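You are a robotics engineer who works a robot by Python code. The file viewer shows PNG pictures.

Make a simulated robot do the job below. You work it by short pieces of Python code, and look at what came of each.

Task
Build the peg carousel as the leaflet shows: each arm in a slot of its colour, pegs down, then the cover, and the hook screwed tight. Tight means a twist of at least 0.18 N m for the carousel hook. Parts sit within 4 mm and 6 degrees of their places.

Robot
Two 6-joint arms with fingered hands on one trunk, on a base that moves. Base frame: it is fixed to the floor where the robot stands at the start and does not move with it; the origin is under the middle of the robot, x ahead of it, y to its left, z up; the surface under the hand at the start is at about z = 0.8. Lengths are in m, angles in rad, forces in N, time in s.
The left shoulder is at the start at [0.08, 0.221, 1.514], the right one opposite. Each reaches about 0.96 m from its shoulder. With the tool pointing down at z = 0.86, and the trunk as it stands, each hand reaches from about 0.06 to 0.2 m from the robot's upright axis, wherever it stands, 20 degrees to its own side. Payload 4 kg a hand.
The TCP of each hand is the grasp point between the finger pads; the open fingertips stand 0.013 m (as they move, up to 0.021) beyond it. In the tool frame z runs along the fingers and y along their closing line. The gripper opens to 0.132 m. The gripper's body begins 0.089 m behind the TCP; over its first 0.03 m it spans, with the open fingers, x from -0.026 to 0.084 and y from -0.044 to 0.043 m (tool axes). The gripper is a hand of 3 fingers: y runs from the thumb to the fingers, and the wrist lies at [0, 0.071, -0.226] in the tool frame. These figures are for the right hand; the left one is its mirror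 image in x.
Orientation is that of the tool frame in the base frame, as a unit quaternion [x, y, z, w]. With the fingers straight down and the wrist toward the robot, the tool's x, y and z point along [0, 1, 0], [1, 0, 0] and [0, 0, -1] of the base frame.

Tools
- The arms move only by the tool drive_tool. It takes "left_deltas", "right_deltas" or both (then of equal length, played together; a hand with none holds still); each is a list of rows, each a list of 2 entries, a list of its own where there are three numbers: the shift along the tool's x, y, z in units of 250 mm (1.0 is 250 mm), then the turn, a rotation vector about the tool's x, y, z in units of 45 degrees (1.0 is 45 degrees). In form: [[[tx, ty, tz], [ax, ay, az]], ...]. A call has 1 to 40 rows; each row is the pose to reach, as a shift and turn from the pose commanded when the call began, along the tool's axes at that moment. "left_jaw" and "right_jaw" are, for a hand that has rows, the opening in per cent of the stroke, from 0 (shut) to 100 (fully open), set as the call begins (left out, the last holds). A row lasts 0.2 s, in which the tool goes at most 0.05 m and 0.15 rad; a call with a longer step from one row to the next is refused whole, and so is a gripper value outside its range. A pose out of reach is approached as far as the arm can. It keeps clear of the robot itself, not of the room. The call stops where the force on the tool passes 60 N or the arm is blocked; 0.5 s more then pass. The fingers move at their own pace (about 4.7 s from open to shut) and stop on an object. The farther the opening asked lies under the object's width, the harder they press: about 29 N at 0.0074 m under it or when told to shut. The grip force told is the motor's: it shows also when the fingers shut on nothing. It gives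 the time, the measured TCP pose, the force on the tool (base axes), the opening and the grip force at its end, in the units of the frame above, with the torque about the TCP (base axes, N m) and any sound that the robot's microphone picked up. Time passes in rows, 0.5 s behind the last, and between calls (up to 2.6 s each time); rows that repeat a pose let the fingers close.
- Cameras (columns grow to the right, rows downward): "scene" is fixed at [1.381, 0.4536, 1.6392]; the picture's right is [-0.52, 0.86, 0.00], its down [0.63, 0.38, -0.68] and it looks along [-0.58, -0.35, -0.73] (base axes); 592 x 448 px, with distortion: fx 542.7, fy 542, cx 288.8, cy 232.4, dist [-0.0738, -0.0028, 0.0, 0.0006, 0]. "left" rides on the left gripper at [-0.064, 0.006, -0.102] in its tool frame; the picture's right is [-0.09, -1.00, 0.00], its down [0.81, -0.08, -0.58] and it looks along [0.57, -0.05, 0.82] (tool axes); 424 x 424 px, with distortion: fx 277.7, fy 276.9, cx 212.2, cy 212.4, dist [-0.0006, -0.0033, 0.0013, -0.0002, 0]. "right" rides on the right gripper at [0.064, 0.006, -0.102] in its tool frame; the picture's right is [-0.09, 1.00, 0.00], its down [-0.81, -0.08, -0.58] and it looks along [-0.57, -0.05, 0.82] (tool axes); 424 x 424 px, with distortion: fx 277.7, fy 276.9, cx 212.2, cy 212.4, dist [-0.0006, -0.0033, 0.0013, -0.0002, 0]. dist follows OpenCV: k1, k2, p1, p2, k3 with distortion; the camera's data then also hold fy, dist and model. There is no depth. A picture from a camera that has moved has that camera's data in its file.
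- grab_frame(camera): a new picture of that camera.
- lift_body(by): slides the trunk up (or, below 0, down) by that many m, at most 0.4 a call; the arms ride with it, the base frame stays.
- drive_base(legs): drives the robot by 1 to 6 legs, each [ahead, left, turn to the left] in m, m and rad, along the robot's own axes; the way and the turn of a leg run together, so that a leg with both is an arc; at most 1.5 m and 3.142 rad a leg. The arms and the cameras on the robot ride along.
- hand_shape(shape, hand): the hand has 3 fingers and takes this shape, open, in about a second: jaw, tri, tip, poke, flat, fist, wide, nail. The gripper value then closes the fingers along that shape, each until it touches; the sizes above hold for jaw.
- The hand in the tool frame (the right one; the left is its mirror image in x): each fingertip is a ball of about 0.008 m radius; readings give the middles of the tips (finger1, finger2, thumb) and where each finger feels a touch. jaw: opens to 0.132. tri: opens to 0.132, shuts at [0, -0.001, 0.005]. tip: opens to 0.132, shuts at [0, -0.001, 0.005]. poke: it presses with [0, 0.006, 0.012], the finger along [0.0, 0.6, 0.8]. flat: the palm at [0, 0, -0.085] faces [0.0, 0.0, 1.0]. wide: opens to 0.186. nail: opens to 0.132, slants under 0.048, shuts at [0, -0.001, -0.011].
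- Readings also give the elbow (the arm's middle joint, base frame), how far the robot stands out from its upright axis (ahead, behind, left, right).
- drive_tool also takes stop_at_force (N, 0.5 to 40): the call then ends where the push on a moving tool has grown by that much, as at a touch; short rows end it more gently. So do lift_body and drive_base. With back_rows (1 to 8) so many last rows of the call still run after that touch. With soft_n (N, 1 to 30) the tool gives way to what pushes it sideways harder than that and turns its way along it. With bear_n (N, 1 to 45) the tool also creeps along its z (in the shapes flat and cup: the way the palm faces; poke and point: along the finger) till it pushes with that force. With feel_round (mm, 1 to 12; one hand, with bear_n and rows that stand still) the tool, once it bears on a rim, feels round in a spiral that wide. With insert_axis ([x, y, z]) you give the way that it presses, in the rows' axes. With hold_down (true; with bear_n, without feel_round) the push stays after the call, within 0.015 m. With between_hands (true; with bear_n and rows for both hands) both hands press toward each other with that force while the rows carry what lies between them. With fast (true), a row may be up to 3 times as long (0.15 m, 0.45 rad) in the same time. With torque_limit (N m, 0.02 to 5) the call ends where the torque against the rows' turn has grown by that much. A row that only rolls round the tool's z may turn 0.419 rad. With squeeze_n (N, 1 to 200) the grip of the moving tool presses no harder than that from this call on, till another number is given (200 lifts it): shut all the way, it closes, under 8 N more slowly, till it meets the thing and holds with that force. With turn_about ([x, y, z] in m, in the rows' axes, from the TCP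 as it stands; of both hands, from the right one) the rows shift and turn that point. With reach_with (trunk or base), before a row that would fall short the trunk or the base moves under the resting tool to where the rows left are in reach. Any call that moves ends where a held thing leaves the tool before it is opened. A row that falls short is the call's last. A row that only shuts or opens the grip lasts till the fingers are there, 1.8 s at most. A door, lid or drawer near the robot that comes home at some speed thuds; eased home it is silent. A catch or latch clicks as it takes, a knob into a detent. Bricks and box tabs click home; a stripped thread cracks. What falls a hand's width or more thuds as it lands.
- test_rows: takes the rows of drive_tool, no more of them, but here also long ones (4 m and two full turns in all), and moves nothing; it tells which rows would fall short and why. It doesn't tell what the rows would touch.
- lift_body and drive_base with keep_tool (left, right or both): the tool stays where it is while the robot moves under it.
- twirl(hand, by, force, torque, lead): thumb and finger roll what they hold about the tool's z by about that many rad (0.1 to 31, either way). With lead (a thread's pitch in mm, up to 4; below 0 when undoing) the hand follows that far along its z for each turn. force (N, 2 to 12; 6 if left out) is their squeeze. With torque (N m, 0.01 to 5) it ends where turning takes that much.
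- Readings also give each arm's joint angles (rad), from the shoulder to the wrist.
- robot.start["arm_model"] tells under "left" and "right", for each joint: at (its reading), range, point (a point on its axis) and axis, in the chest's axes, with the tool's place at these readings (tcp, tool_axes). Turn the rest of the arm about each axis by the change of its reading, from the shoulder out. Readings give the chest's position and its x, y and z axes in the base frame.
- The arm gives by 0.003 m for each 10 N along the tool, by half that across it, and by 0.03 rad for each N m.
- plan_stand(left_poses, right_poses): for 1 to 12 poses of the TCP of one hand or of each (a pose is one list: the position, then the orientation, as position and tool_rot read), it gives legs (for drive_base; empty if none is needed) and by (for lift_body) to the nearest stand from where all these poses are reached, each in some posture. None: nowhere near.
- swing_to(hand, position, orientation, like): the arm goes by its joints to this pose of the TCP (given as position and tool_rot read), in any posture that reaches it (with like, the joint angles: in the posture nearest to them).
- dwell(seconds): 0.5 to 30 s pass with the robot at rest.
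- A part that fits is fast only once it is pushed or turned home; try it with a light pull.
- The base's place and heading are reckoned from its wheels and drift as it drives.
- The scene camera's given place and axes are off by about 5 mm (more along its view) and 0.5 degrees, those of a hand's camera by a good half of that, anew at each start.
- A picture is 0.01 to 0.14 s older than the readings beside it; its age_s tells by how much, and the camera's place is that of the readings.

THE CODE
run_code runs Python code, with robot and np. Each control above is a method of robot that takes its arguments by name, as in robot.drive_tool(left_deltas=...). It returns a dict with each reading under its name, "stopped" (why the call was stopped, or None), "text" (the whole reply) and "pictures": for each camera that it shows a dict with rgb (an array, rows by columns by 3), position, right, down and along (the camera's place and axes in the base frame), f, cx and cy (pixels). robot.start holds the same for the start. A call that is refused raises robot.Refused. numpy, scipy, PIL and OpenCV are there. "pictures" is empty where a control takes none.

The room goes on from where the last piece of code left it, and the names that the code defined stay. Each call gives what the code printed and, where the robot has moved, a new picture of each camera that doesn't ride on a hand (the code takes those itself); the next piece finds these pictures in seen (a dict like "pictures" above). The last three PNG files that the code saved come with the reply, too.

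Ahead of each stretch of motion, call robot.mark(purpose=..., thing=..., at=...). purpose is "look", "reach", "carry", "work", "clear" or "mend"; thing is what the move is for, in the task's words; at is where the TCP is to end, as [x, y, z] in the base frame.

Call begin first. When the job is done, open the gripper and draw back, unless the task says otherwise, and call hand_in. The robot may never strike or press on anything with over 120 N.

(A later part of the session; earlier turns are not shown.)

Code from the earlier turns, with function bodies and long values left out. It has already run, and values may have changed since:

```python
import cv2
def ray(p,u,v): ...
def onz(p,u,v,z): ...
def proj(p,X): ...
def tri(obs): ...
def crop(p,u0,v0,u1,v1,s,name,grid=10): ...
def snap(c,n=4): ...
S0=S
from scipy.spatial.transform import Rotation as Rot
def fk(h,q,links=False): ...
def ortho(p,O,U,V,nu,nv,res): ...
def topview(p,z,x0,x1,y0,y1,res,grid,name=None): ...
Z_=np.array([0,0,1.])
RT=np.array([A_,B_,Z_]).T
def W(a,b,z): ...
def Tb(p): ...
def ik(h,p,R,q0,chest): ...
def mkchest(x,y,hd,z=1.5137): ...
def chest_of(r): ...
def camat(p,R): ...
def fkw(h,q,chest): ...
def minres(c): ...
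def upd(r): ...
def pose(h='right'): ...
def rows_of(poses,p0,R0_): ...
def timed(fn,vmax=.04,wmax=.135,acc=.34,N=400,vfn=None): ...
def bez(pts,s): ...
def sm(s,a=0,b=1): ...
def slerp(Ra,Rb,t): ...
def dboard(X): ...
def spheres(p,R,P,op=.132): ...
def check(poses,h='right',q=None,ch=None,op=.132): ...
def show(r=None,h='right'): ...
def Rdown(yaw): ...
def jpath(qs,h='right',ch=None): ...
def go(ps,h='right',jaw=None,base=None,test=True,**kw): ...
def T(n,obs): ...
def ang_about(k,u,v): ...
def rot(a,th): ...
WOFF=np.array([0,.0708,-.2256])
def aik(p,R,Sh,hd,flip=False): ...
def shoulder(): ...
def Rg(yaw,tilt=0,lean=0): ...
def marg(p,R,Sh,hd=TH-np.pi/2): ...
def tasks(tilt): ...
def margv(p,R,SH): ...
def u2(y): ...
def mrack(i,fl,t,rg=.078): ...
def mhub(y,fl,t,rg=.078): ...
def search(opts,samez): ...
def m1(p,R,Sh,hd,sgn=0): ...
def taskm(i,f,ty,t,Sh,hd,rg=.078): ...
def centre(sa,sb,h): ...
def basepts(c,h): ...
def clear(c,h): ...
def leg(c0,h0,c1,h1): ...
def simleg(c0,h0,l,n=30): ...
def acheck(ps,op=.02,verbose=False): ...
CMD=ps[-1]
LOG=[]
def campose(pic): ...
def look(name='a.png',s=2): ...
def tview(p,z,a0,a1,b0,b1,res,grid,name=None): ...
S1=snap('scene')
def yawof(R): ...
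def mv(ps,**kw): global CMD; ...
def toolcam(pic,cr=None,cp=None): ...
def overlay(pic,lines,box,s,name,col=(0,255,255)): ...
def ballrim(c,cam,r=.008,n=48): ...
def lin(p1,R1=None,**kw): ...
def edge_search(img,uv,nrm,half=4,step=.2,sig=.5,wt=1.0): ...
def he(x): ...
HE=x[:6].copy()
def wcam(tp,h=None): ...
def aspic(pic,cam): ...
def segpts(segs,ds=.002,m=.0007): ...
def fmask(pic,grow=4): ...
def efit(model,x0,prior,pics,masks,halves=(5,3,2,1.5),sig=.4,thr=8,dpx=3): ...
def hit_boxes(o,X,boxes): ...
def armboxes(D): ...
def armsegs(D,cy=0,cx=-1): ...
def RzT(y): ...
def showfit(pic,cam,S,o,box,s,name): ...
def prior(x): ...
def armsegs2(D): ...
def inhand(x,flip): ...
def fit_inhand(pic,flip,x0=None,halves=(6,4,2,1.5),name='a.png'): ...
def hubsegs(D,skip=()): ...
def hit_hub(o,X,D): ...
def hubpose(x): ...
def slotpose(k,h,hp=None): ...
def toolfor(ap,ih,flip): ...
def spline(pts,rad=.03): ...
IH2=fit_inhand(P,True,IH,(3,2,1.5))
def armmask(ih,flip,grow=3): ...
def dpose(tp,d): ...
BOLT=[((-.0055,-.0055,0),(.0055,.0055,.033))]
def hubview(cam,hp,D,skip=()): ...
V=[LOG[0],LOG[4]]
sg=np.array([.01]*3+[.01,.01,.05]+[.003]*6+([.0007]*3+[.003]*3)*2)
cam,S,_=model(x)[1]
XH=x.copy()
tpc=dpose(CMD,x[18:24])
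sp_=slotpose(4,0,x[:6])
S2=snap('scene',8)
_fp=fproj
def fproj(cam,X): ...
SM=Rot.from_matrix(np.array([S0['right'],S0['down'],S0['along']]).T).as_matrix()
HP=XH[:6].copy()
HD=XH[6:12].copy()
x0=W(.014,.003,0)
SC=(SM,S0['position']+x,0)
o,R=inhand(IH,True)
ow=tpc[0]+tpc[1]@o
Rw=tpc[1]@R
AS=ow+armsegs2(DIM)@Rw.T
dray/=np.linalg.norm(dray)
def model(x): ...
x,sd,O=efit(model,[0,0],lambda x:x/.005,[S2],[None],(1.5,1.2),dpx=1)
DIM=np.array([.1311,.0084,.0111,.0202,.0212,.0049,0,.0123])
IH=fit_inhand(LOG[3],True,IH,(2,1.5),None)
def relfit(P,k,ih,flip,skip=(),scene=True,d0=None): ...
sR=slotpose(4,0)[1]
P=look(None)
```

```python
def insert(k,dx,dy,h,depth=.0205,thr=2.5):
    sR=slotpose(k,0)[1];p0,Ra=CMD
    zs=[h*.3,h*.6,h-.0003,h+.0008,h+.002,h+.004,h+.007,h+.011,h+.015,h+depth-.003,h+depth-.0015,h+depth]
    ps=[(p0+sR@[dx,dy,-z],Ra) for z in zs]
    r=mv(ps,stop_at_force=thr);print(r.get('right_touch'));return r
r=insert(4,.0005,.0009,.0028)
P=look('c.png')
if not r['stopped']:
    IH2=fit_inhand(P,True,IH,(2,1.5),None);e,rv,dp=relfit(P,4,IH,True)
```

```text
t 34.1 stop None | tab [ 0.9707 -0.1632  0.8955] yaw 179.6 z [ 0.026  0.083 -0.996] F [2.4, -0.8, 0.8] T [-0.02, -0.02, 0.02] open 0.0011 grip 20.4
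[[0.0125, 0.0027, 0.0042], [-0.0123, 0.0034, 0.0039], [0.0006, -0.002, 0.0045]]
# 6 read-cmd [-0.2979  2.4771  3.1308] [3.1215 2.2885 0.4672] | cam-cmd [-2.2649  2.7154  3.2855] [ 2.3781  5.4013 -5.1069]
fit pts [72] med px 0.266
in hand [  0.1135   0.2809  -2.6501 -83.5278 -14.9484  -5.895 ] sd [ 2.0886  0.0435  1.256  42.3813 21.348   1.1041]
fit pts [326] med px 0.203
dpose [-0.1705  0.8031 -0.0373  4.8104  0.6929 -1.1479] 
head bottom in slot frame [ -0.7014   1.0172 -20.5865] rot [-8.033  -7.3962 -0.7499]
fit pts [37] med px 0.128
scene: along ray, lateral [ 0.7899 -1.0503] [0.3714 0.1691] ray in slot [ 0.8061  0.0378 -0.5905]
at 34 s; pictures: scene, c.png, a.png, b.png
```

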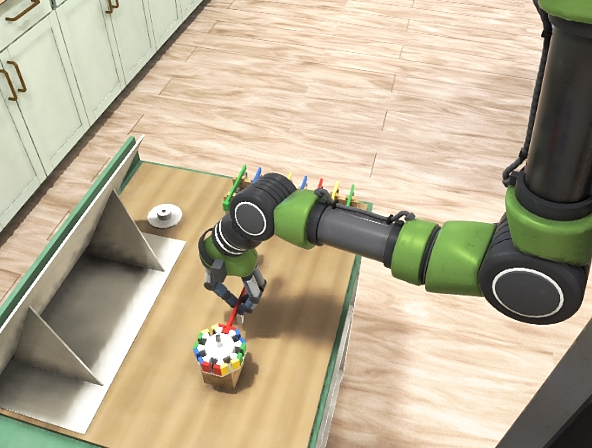

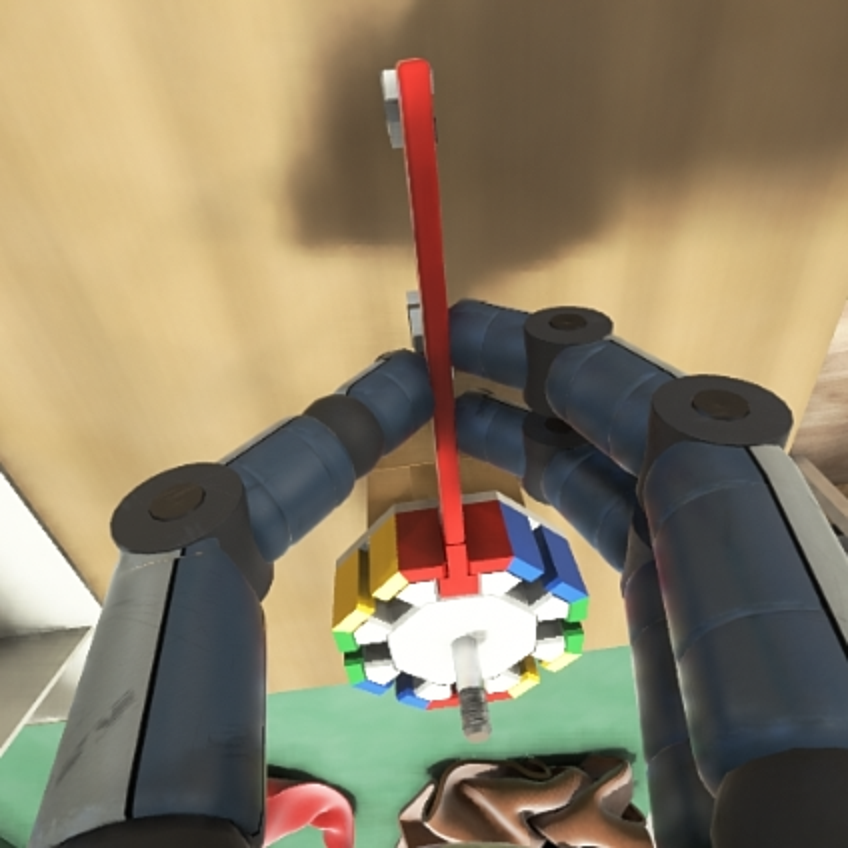

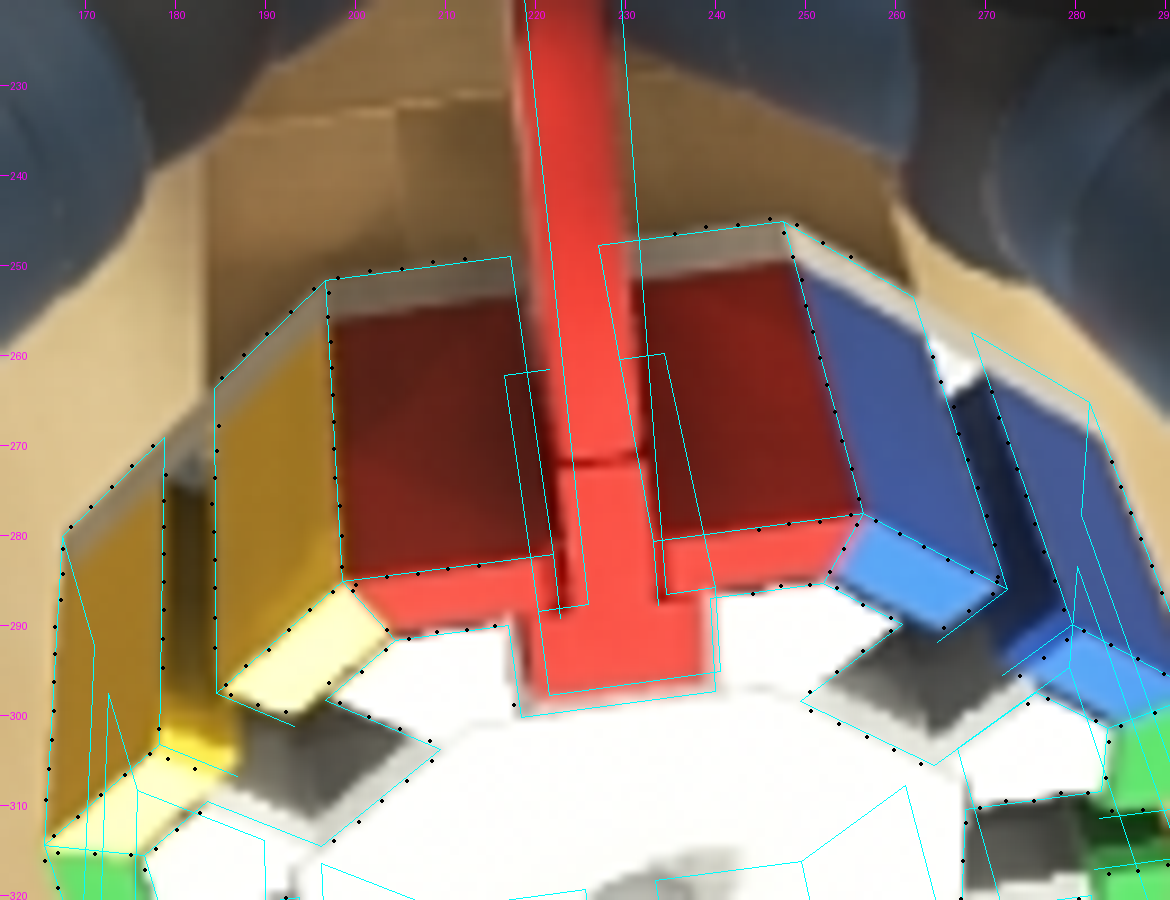

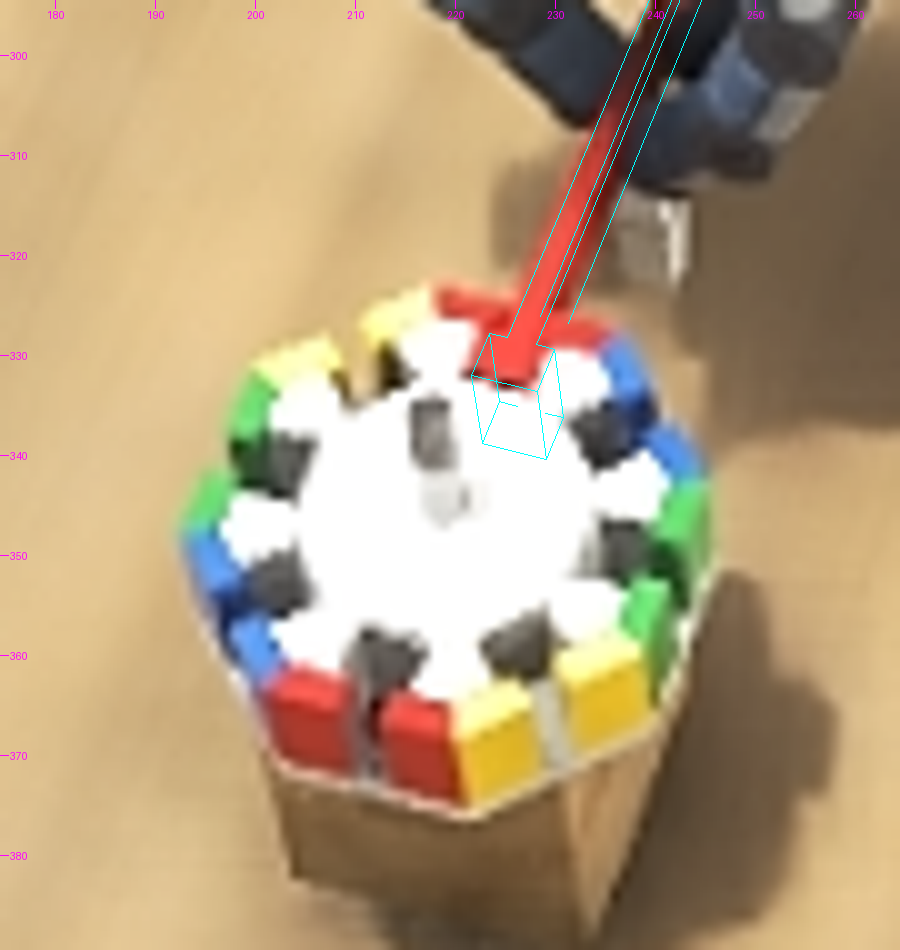

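```python
robot.mark(purpose='work',thing='red arm',at=(CMD[0]-[0,0,.002]).tolist())
pe=(CMD[0]+W(.0006,-.0005,-.002),CMD[1])
r=mv([((CMD[0]+pe[0])/2,CMD[1]),pe]);print(r.get('right_touch'),[l for l in r['text'].split('\n') if 'sound' in l or 'click' in l])
P=look(None);e,rv,dp=relfit(P,4,IH,True,scene=False)
```

```text
t 34.8 stop None | tab [ 0.9706 -0.1641  0.8935] yaw 179.6 z [ 0.026  0.083 -0.996] F [-0.6, -0.9, 1.7] T [0.0, -0.01, 0.06] open 0.0011 grip 19.5
[[0.0113, 0.0039, 0.0035], [-0.0119, 0.0029, 0.004], [0.0001, -0.0023, 0.0048]] []
# 7 read-cmd [-1.0515  2.0846  3.1308] [3.1215 2.2885 0.4672] | cam-cmd [-2.4859  1.4099  3.3622] [ 3.8826  4.1685 -4.962 ]
fit pts [334] med px 0.228
dpose [-0.664   0.9624  1.5415  3.9433  9.4756 -0.3872] 
head bottom in slot frame [ -0.7412   0.6905 -21.5978] rot [-7.1486  1.4176 -0.7278]
at 35 s; pictures: scene, a.png
```

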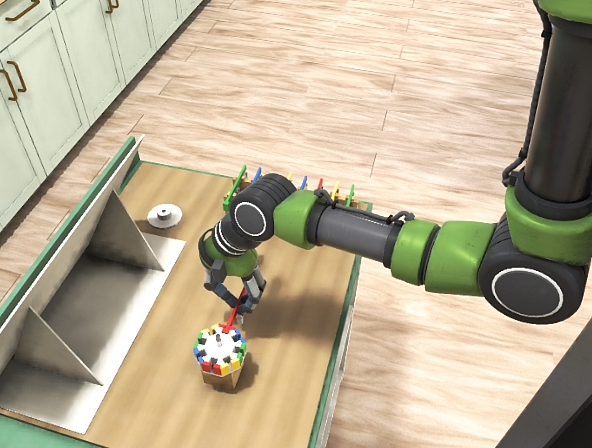

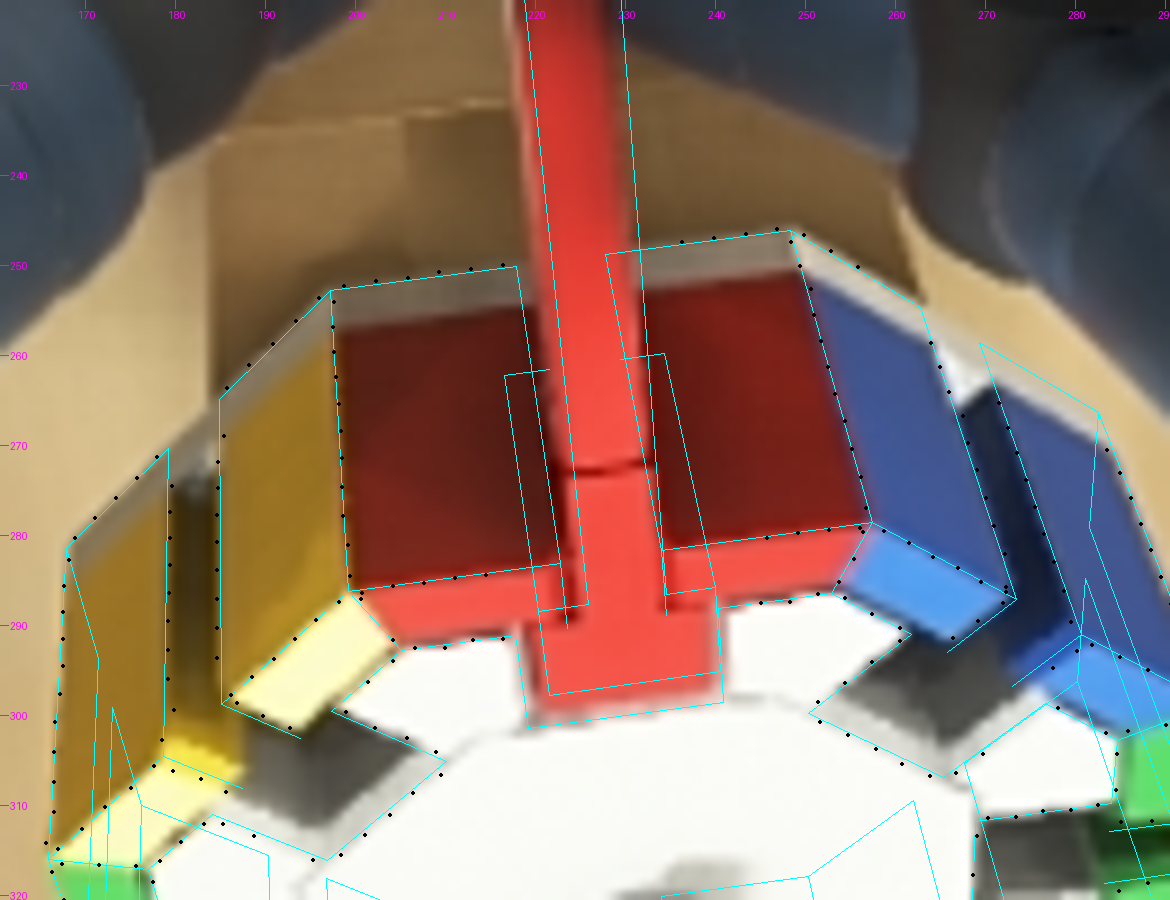

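```python
PLACED=[4];INRACK=[0,1,3,4,5,6,7]
RACKB=lambda i:-.207+.03455*(i-2)
RACKA=lambda i:.7395+.00023*(i-2)
RZ=.8732;RYAW=-.0066
HOOK=np.array([.8405,-.190])
def rackpose(i,h=0): return W(RACKA(i),RACKB(i),RZ+h),RzT(RYAW)
def dbox(X,lo,hi): return np.linalg.norm(np.maximum(0,np.maximum(np.array(lo)-X,X-np.array(hi))),axis=-1)
def obst(X,skip=()):
    Xt=X@RT;d={}
    d['table']=Xt[:,2]-.813
    if 'hook' not in skip: d['hook']=dbox(Xt,[HOOK[0]-.03,HOOK[1]-.008,.8],[HOOK[0]+.03,HOOK[1]+.008,.905])
    d['hub']=np.hypot(np.maximum(0,np.hypot(Xt[:,0]-HP[0],Xt[:,1]-HP[1])-.041),np.maximum(0,Xt[:,2]-HP[2]))
    d['bolt']=np.hypot(np.maximum(0,np.hypot(Xt[:,0]-HP[0],Xt[:,1]-HP[1])-.004),np.maximum(0,Xt[:,2]-HP[2]-.034))
    for k in PLACED:
        o,R=slotpose(k,0);d[f'slot{k}']=dbox((X-o)@R,[-.131,-.004,-.06],[0,.004,0])
    for i in INRACK:
        o,R=rackpose(i);d[f'rack{i}']=dbox((X-o)@R,[-.131,-.003,-.06],[0,.003,0])
    return d
def handpts(op):
    o=op/2+.008;Pn=[];Rr=[]
    for x,chain in [(.012,[(o,.005),(o+.018,-.010),(o*.6+.045,-.03),(.03,-.085)]),(-.012,[(o,.005),(o+.018,-.010),(o*.6+.045,-.03),(.03,-.085)]),(0,[(-o,.004),(-o-.014,-.011),(-o*.6-.04,-.04),(-.02,-.085)])]:
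        for j in range(3):
            for t in (0,.5): Pn.append([x,*(np.array(chain[j])*(1-t)+np.array(chain[j+1])*t)]);Rr.append(.008+.002*j)
    Pn+=[[0,0,-.11],[.07,.005,-.11],[-.045,0,-.11]];Rr+=[.035,.025,.025]
    return np.array(Pn),np.array(Rr)
ARMPTS=np.array([[0,0,-.0202],[-.02,0,-.0202],[0,0,0]]+[[-x,0,-.012] for x in np.arange(.03,.131,.02)]+[[x,0,z] for x in (-.07,-.125) for z in (-.025,-.04,-.056)])
def sweep(fn,op,held=None,skip=(),s0=0,s1=1):
    Pn,Rr=handpts(op)
    if held is not None:
        o,R=inhand(*held);Pn=np.r_[Pn,o+ARMPTS@R.T];Rr=np.r_[Rr,[0,0,0],[.004]*(len(ARMPTS)-3)]
    out={}
    for s in np.linspace(s0,s1,80):
        p,R=fn(s)
        for k,v in obst(p+Pn@R.T,skip).items():
            m=float((v-Rr).min())
            if m<out.get(k,(9,))[0]: out[k]=(round(m,4),round(float(s),2))
    return {k:v for k,v in out.items() if v[0]<.025}
def transit(tp,y0,y1,zc,via=None,rad=(.04,.04),sr=(.08,.92),op=.014,held=None,lim=1.95,start=None,vmax=.04):
    p0,Ra=start or CMD;p1,Rb=tp
    pts=[p0,np.r_[p0[:2],zc]]+([via] if via is not None else [])+[np.r_[p1[:2],zc],p1]
    sp=spline(pts,[rad[0]]+([.1] if via is not None else [])+[rad[1]])
    Ea=Rdown(y0).T@Ra;Eb=Rdown(y1).T@Rb;Sh,hd=shoulder()
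    def base(s):
        t=np.clip((s-sr[0])/(sr[1]-sr[0]),0,1);t=.5*t+.5*sm(t)
        return sp(s),Rdown(y0+(y1-y0)*t)@slerp(Ea,Eb,t)
    ss=np.linspace(0,1,101);need=np.zeros(101)
    def leanR(p,R,l):
        w=p+R@WOFF-Sh;ax=np.cross(w,Z_);ax/=np.linalg.norm(ax);return rot(ax,l)@R
    for i,s in enumerate(ss):
        p,R=base(s)
        for l in np.arange(0,1.2,.01):
            R2_=leanR(p,R,l);w=p+R2_@WOFF-Sh;q,D=aik(p-w/np.linalg.norm(w)*.002,R2_,Sh,hd)
            if q is not None and abs(q[5])<=lim and D<.714: break
        need[i]=l
    l=need.copy()
    for it in range(120): l[1:-1]=np.maximum(need[1:-1],(l[:-2]+l[2:]+l[1:-1])/3)
    l[0]=l[-1]=0
    def fn(s):
        p,R=base(s);return p,Rot.from_matrix(leanR(p,R,np.interp(s,ss,l))).as_matrix()
    ps=timed(fn,vmax=vmax,wmax=.14,acc=.25)
    print('lean max',round(np.degrees(l.max()),1),'end need',need[[0,-1]],acheck(ps,op),sweep(fn,op,held))
    return ps
IHN={True:np.array([-.0015,.0005,-.0005,-.08,0,0]),False:np.array([.0015,.0005,-.0005,.08,0,0])}
tp=toolfor(rackpose(5,.024),IHN[False],False);print(Tb(tp[0]),RT.T@tp[1])
ps=transit(tp,-180,0,.965)
g=toolfor(rackpose(5),IHN[False],False);INRACK.remove(5)
ps2=transit(toolfor(slotpose(0,.028),IHN[False],False),0,180,.99,held=(IHN[False],False),start=g,sr=(.12,.9),rad=(.05,.04));INRACK.append(5)
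```

```text
[ 0.6727 -0.1024  0.8967] [[ 1.     -0.0066 -0.0005]
 [-0.0066 -0.9968 -0.0799]
 [ 0.      0.0799 -0.9968]]
lean max 20.1 end need [0. 0.] {'n': 28, 'board': 0.152, 'margin': 0.05, 'D': 0.648, 'dq': 0.21, 'q': array([ 1.58,  0.27,  0.  ,  1.12, -0.47, -1.8 , -0.87])} {'slot4': (0.0026, 0.01), 'rack4': (0.0178, 1.0), 'rack5': (0.0139, 1.0), 'rack6': (0.0166, 1.0)}
lean max 4.0 end need [0. 0.] {'n': 30, 'board': 0.158, 'margin': 0.05, 'D': 0.657, 'dq': 0.18, 'q': array([ 0.27, -0.23,  0.  ,  1.77, -0.31, -0.99, -2.59])} {'table': (0.0002, 0.0), 'hub': (0.0078, 1.0), 'bolt': (0.0041, 0.77), 'rack3': (0.0237, 0.0), 'rack4': (0.0011, 0.0), 'rack6': (-0.0018, 0.0), 'rack7': (0.0229, 0.0)}
at 35 s; pictures: none, as the robot has not moved
```

```python
IHG={True:np.array([-.0015,0,.0004,-.035,0,0]),False:np.array([.0015,0,.0004,.035,0,0])}
def release_and_go(ps,done,nxt,at,jaw=9):
    robot.mark(purpose='clear',thing=done,at=CMD[0].tolist())
    r=mv([CMD],jaw=jaw)
    assert r['right_opening']>.008
    robot.mark(purpose='reach',thing=nxt,at=at.tolist())
    return mv(ps)
def rackfit(P,i,flip,name='a.png'):
    I=[j for j in INRACK if abs(j-i)<=2]
    def model(x):
        cam=wcam(dpose(P['cmd'],x[:6]));SS=[];fr=[]
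        for n,j in enumerate(I):
            o,Rr=rackpose(j)
            if j!=i: o=o+W(x[6+2*n],x[7+2*n],0)
            fr.append((o,Rr));SS.append(o+armsegs(DIM,i-j)@Rr.T)
        return [(cam,np.concatenate(SS),lambda X:~np.any([hit_boxes((cam[1]-o)@Rr,(X-o)@Rr,armboxes(DIM)) for o,Rr in fr],0))]
    x0=np.zeros(6+2*len(I));sg=np.r_[[.004,.004,.002],[.004]*3,[.0002]*(2*len(I))]
    x,sd,O=efit(model,x0,lambda x:x/sg,[P],[fmask(P)],(6,4,2,1.5))
    cam,S,_=model(x)[0];showfit(P,cam,S,O[0],(0,0,424,320),3,name)
    print('dpose',x[:6]*1e3,'sd',sd[:6]*1e3);return x[:6]
tp=toolfor(rackpose(5,.022),IHG[False],False)
ps=transit(tp,-180,0,.965)
r=release_and_go(ps,'red arm','red arm',toolfor(rackpose(5),IHG[False],False)[0]);print(r['right_joint angles'],r['chest position'])
P=look(None);dp=rackfit(P,5,False)
```

```text
lean max 21.8 end need [0. 0.] {'n': 29, 'board': 0.153, 'margin': 0.05, 'D': 0.655, 'dq': 0.21, 'q': array([ 1.56,  0.29,  0.  ,  1.07, -0.49, -1.82, -0.85])} {'slot4': (0.0026, 0.01), 'rack4': (0.0163, 1.0), 'rack6': (0.0165, 1.0), 'rack5': (0.0135, 1.0)}
t 36.1 stop None | tab [ 0.9716 -0.1639  0.8932] yaw 179.6 z [ 0.026  0.083 -0.996] F [0.2, -0.2, 0.2] T [0.0, -0.02, -0.01] open 0.0114 grip 0.0
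t 42.5 stop None | tab [ 0.6717 -0.1012  0.8989] yaw -0.35 z [-0.003 -0.038 -0.999] F [0.4, 0.9, -1.2] T [-0.04, 0.05, -0.05] open 0.0118 grip 0.1
[1.578, 0.29, 0.0, 1.087, -0.497, -1.815, -0.866] [1.0007, 0.6525, 1.5791]
# 8 read-cmd [-1.0219  1.6562  3.3002] [-2.9334 -3.2059 -0.6791] | cam-cmd [-2.4256  2.5407  2.9843] [-1.7358  1.0585 -1.4263]
fit pts [454] med px 0.273
dpose [  1.4646   1.5949   0.7536   2.7565 -14.3514   4.2969] sd [0.0591 0.0908 0.2354 3.2741 1.7716 0.6071]
at 42 s; pictures: scene, a.png
```

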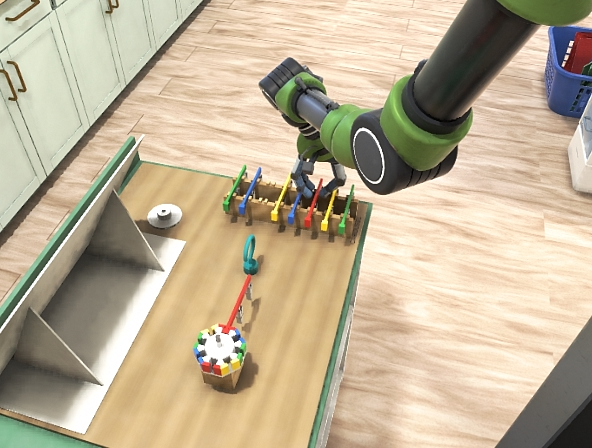

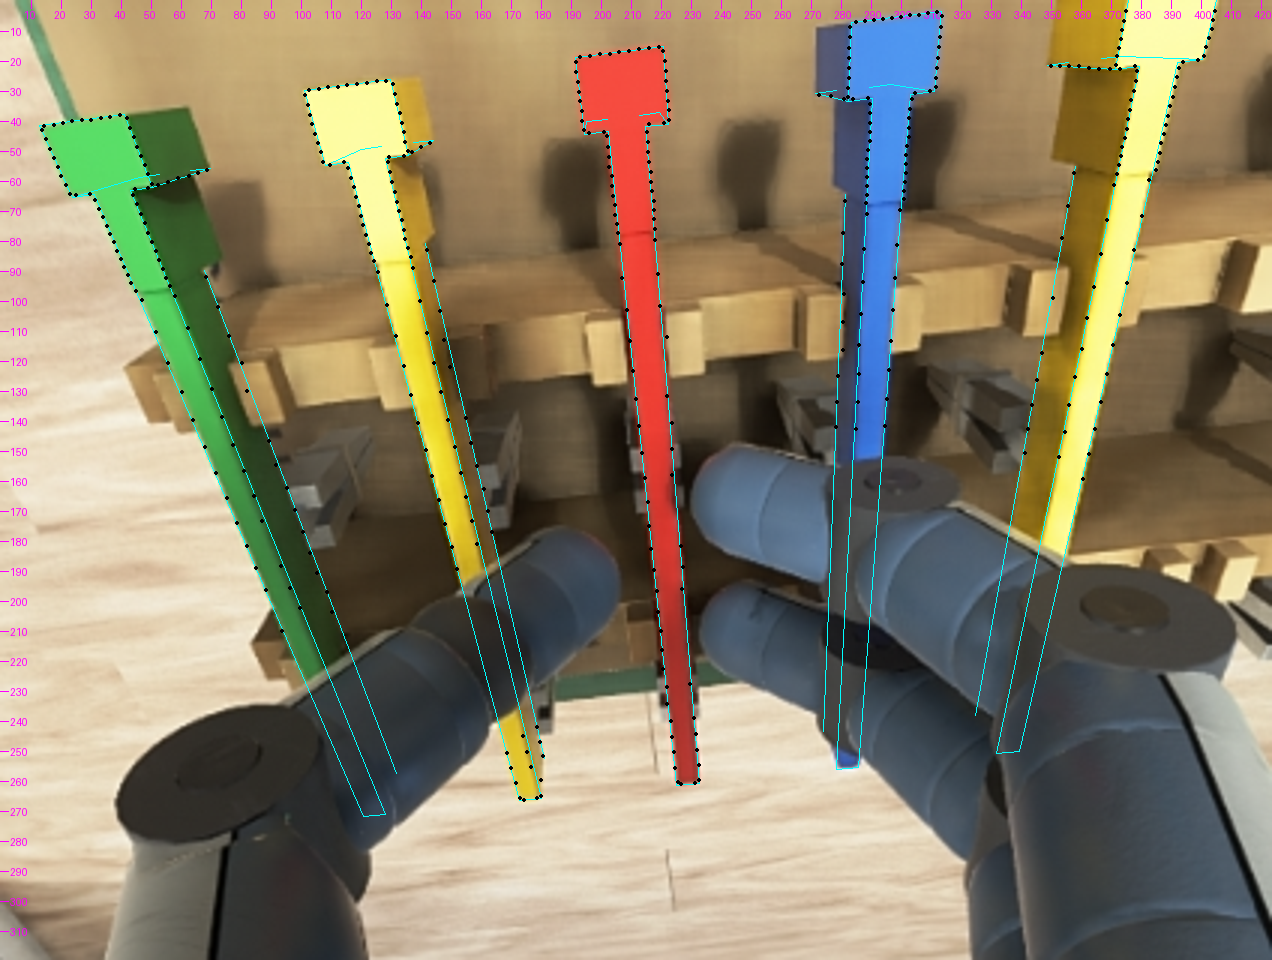

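```python
def grasp(i,flip,dp):
    g=toolfor(rackpose(i),IHG[flip],flip);p1=g[0]-RT@dp[:3];R1=g[1]@rot(Z_,-dp[5]);p0,Ra=CMD;h=p0[2]-p1[2]
    ps=[(np.r_[p0[:2]+(p1-p0)[:2]*a,p0[2]-h*b],slerp(Ra,R1,a)) for a,b in [(.7,.12),(1,.32),(1,.55),(1,.76),(1,.92),(1,1)]]
    r=mv(ps,stop_at_force=5);print('touch',r.get('right_touch'))
    assert not r['stopped']
    r=mv([CMD],jaw=0,squeeze_n=20);print(r['right_fingertips'],r.get('right_touch'));INRACK.remove(i)
grasp(5,False,dp)
P=look('b.png');IH=fit_inhand(P,False,np.array([.0015,.0005,-.002,.07,0,0]));IH=fit_inhand(P,False,IH,(3,2,1.5))
```

```text
t 44.1 stop None | tab [ 0.6679 -0.1028  0.8765] yaw -0.01 z [-0.003 -0.036 -0.999] F [-0.5, 0.3, -0.8] T [0.0, 0.01, 0.02] open 0.0118 grip 0.1
touch None
t 45.4 stop None | tab [ 0.6676 -0.1028  0.8765] yaw -0.01 z [-0.003 -0.036 -0.999] F [-1.0, -1.2, 0.4] T [0.0, 0.0, -0.01] open 0.0029 grip 19.7
[[0.0117, 0.0078, 0.0047], [-0.0124, 0.0082, 0.0049], [-0.0001, -0.0081, 0.0024]] [[0.0107, 0.0022, 0.0046], [-0.0119, 0.0022, 0.0034], [0.0, -0.0018, 0.0029]]
# 9 read-cmd [-3.641   1.7236  3.6538] [-0.9309 -2.8291 -2.3198] | cam-cmd [-3.8336  0.7978  3.559 ] [-0.4463  1.0702 -5.5462]
fit pts [143] med px 0.198
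in hand [  2.4965   0.4743  -2.2654 109.4141 -24.4836  -1.456 ] sd [0.0308 0.0307 0.2825 3.486  2.4024 0.5929]
fit pts [143] med px 0.21
in hand [  2.4962   0.4744  -2.2665 109.4276 -24.5253  -1.4418] sd [0.0308 0.0308 0.2819 3.4793 2.4026 0.5929]
at 45 s; pictures: scene, b.png, a.png
```

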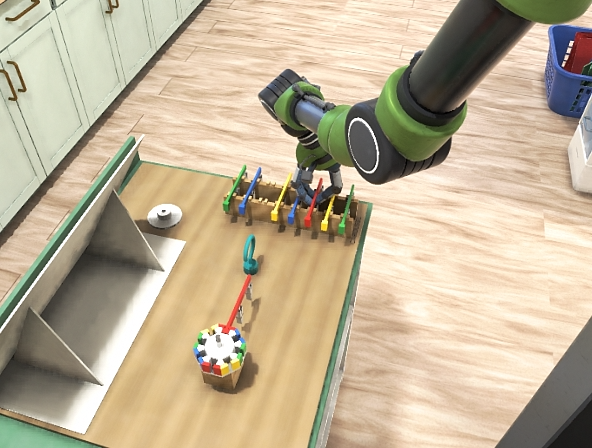

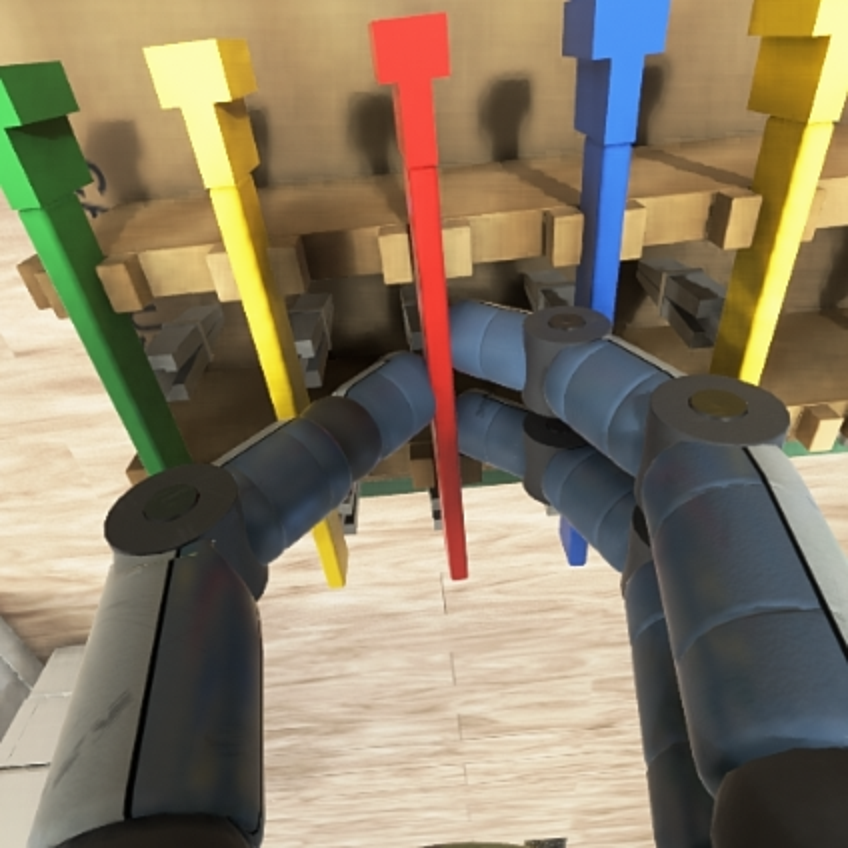

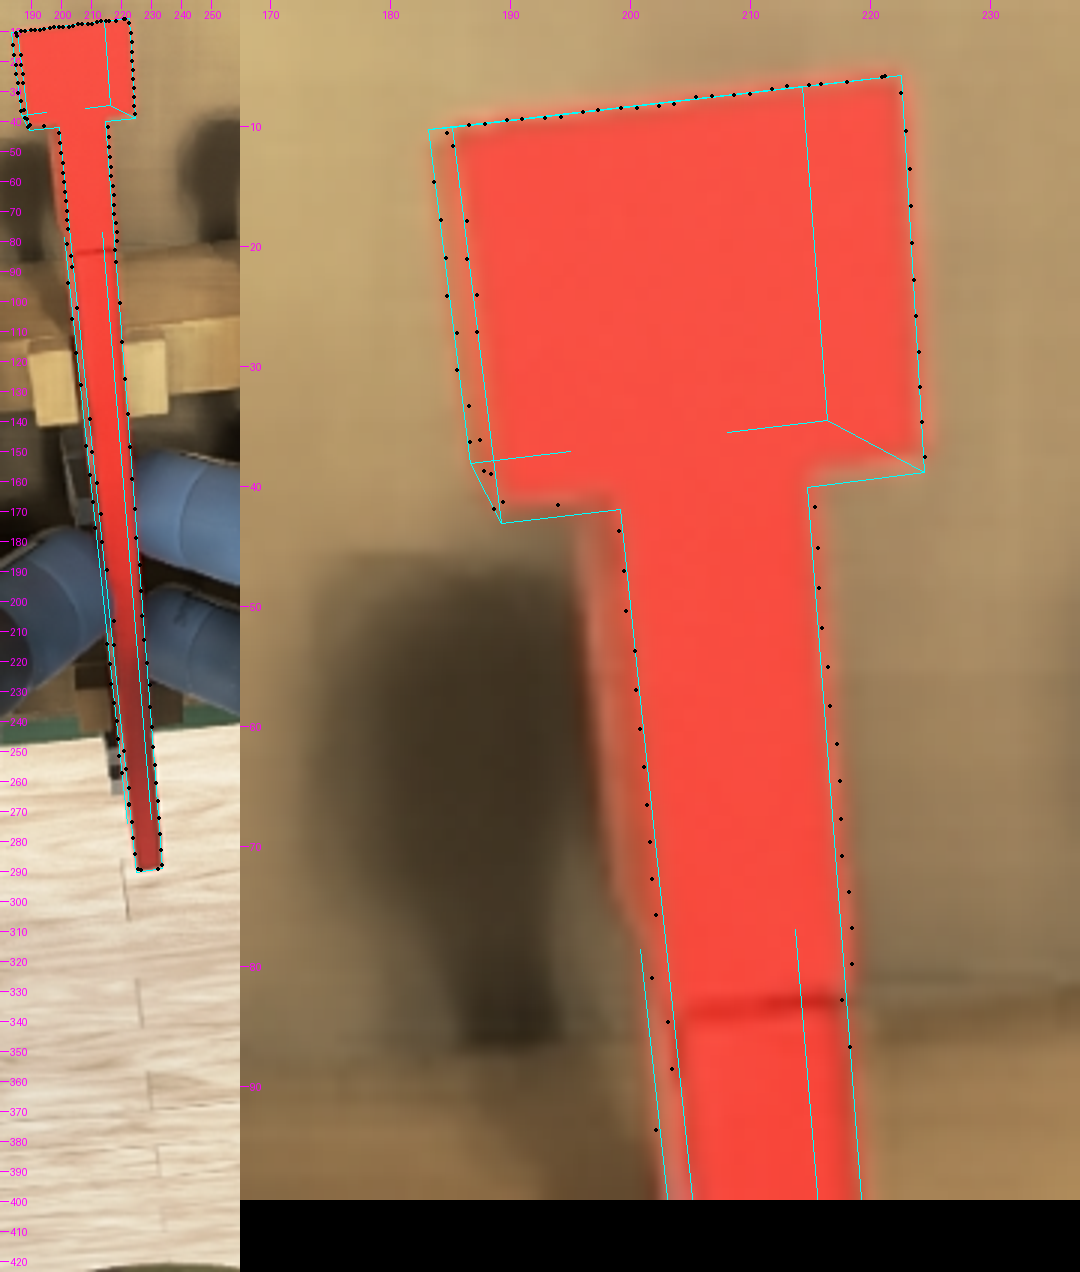

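```python
DIM=np.array([.1311,.00807,.0111,.0202,.0205,.00504,0,.0122]);RHEAD=.0237
def carry(k,flip,y0,y1,thing,zc=.995,h=.007,**kw):
    tp=toolfor(slotpose(k,.0202+h),IH,flip)
    kw.setdefault('sr',(.12,.86));kw.setdefault('rad',(.05,.04))
    ps=transit(tp,y0,y1,zc,held=(IH,flip),op=.003,**kw)
    return ps
def docarry(ps,k,flip,thing):
    robot.mark(purpose='carry',thing=thing,at=toolfor(slotpose(k,0),IH,flip)[0].tolist())
    r=mv(ps);print(r['right_joint angles'],r['chest position'],r.get('right_touch'));return r
ps=carry(0,False,0,180,'red arm',zc=1.0)
r=docarry(ps,0,False,'red arm')
P=look('c.png');IH2=fit_inhand(P,False,IH,(2,1.5),None);e,rv,dp=relfit(P,0,IH,False,skip=PLACED)
```

```text
lean max 6.3 end need [0. 0.] {'n': 30, 'board': 0.155, 'margin': 0.05, 'D': 0.663, 'dq': 0.19, 'q': array([ 0.29, -0.22,  0.  ,  1.76, -0.26, -1.  , -2.62])} {'table': (0.0009, 0.0), 'hub': (0.007, 1.0), 'bolt': (0.013, 0.76), 'rack3': (0.0227, 0.0), 'rack4': (0.001, 0.0), 'rack6': (0.0035, 0.0)}
t 52.0 stop None | tab [ 1.1515 -0.1646  0.9232] yaw 179.48 z [ 0.026  0.109 -0.994] F [0.5, -0.2, 0.8] T [-0.01, 0.01, 0.0] open 0.0027 grip 20.7
[0.302, -0.239, 0.0, 1.775, -0.253, -0.995, -2.628] [1.0026, 0.6542, 1.5785] [[0.0111, 0.0013, 0.0042], [-0.0122, 0.0031, 0.004], [0.0006, -0.0026, 0.0043]]
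# 10 read-cmd [-2.9197  1.796   1.323 ] [1.1206 0.7901 5.384 ] | cam-cmd [-3.122   2.5208  1.7238] [-0.3204  5.4041  5.234 ]
fit pts [149] med px 0.202
in hand [  2.4758   0.1349  -2.1919  54.7274 -26.8234   8.3774] sd [0.0322 0.0348 0.2576 5.6445 2.2796 0.6745]
fit pts [119] med px 0.285
dpose [ 0.7743 -0.7811 -1.4894 -1.0692 -0.5068  2.3366] 
head bottom in slot frame [-0.7796  0.5985  5.4934] rot [-1.1273  0.2485 -2.351 ]
fit pts [39] med px 0.334
scene: along ray, lateral [-0.859   0.2442] [0.6171 0.2809] ray in slot [-0.001  -0.0913 -0.9958]
at 52 s; pictures: scene, c.png, a.png, b.png
```

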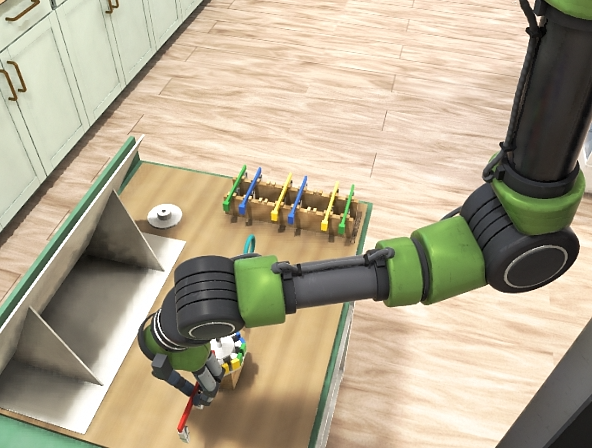

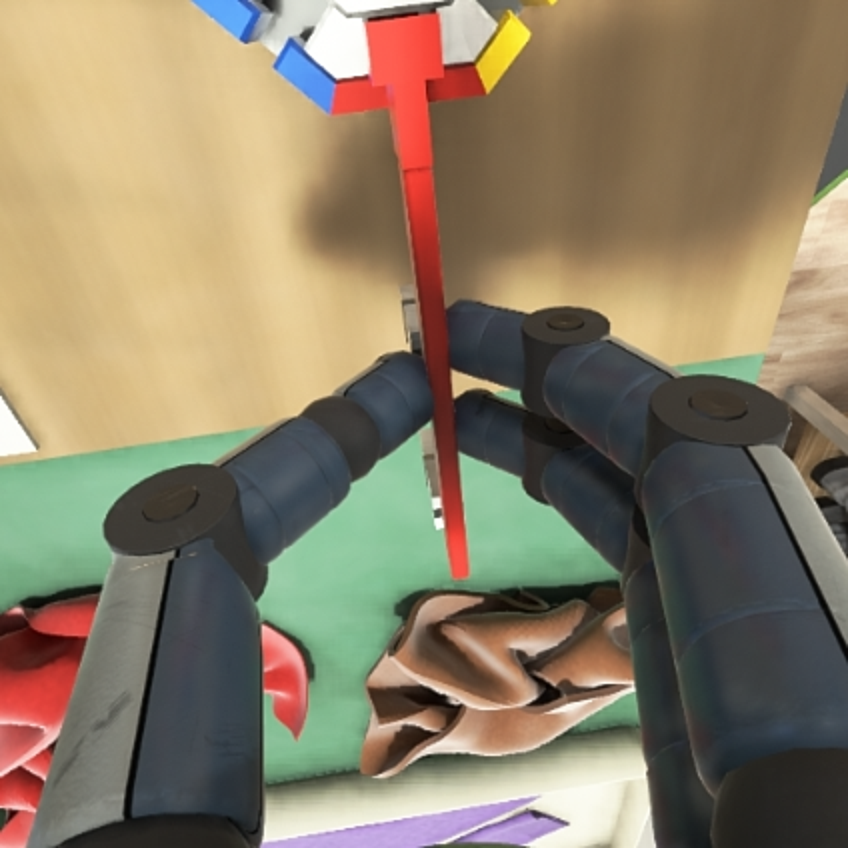

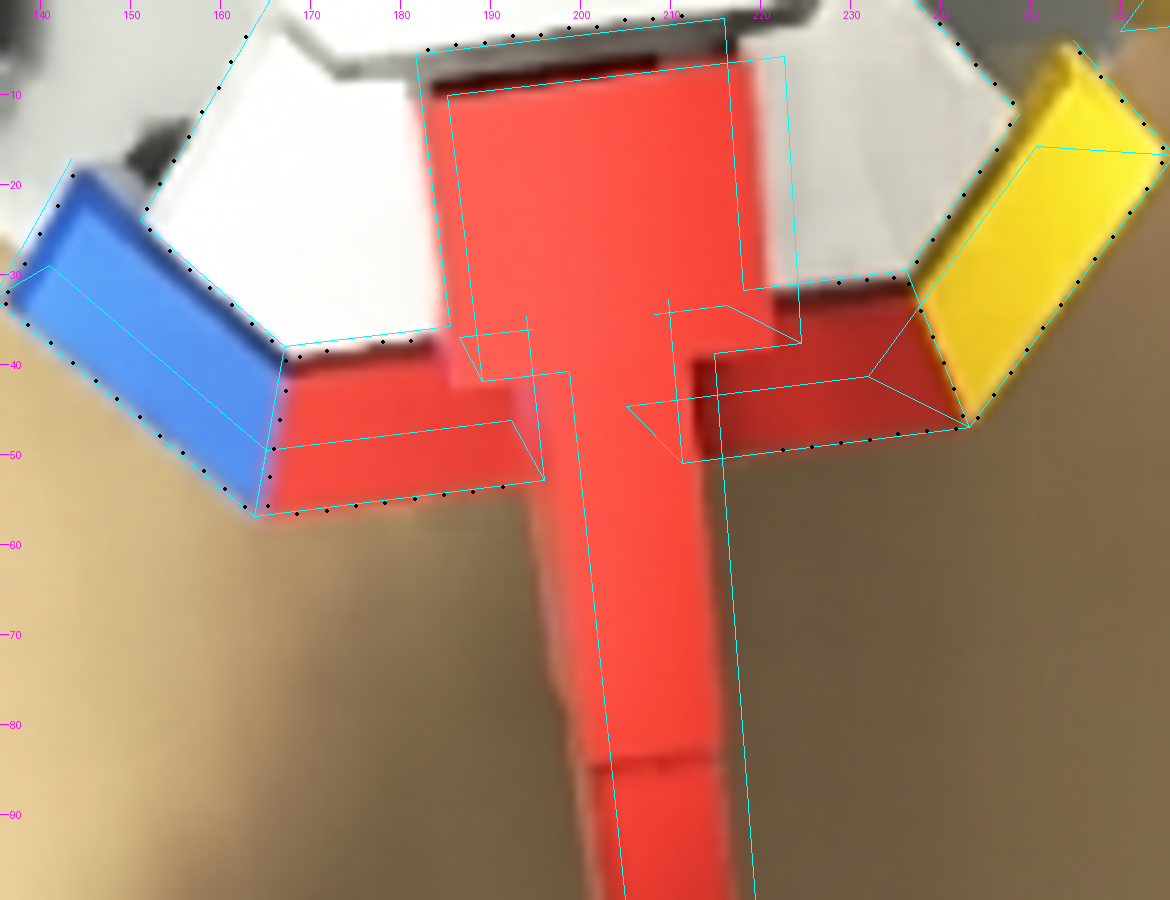

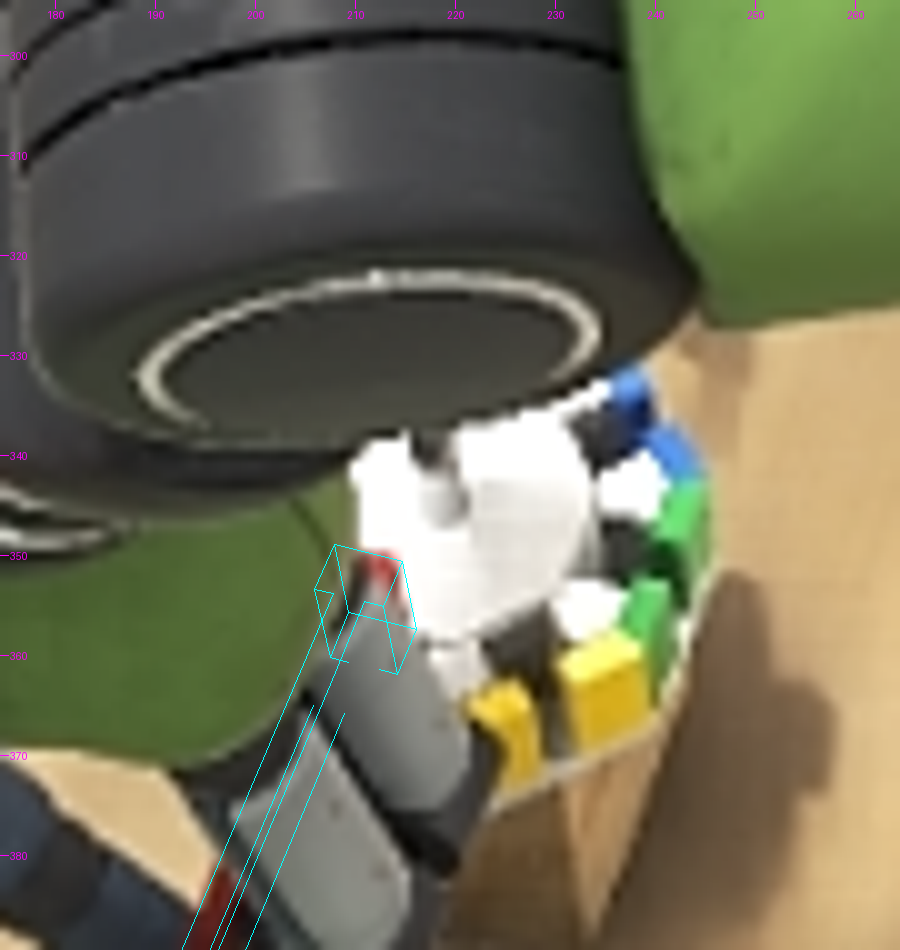

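```python
def refit(pic,flip,x0):
    cam=he(HE);S0_=armsegs(DIM);S0_=np.array([s for s in S0_ if flip or s[:,2].min()>-.001])
    def model(x):
        o,R=inhand(x,flip);return [(cam,o+S0_@R.T,lambda X:~hit_boxes((cam[1]-o)@R,(X-o)@R,armboxes(DIM)))]
    x,sd,O=efit(model,x0,lambda x:(x-x0)/np.array([.0005,.002,.0003,.003,.003,.03]),[pic],[None],(5,3,2))
    print('refit',x*1e3,'was',x0*1e3);return x
IH=refit(P,False,IH);e,rv,dp=relfit(P,0,IH,False,skip=PLACED,scene=False)
assert np.abs(e[:2]).max()<.003
def seat(k,flip,e):
    r=insert(k,-e[0],-e[1],e[2],depth=.0208)
    P=look('c.png')
    if not r['stopped']: relfit(P,k,refit(P,flip,IH),flip,skip=PLACED,scene=False)
    return r
r=seat(0,False,e)
```

```text
fit pts [116] med px 0.217
refit [  2.4897   0.1369  -2.39   109.4995 -32.0693   9.102 ] was [  2.4962   0.4744  -2.2665 109.4276 -24.5253  -1.4418]
fit pts [110] med px 0.138
dpose [ 0.5993 -1.2227 -0.5413  0.0699 -0.5174  6.9288] 
head bottom in slot frame [-0.4641  1.8179  7.021 ] rot [ 0.0851 -7.1953  3.9898]
t 54.9 stop None | tab [ 1.1529 -0.1615  0.8973] yaw 179.49 z [ 0.024  0.108 -0.994] F [-1.4, -1.3, -0.2] T [0.01, 0.05, -0.04] open 0.0023 grip 19.6
[[0.0108, 0.0025, 0.0031], [-0.0122, 0.0015, 0.0041], [-0.0001, -0.0031, 0.0038]]
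# 11 read-cmd [-1.0938  3.07    3.2426] [2.821  3.0453 5.4866] | cam-cmd [-2.1251  2.5629  3.414 ] [-0.1037  4.649   2.1601]
fit pts [114] med px 0.237
refit [   3.1869   -0.099    -6.4459  109.5207 -102.1591   11.7595] was [  2.4897   0.1369  -2.39   109.4995 -32.0693   9.102 ]
fit pts [128] med px 0.119
dpose [ 1.0268 -0.8313  0.1701 -0.2518 -0.6799  8.3161] 
head bottom in slot frame [  1.585    0.6112 -11.4422] rot [ -0.3765 -76.9866   9.1016]
at 55 s; pictures: scene, c.png, a.png
```

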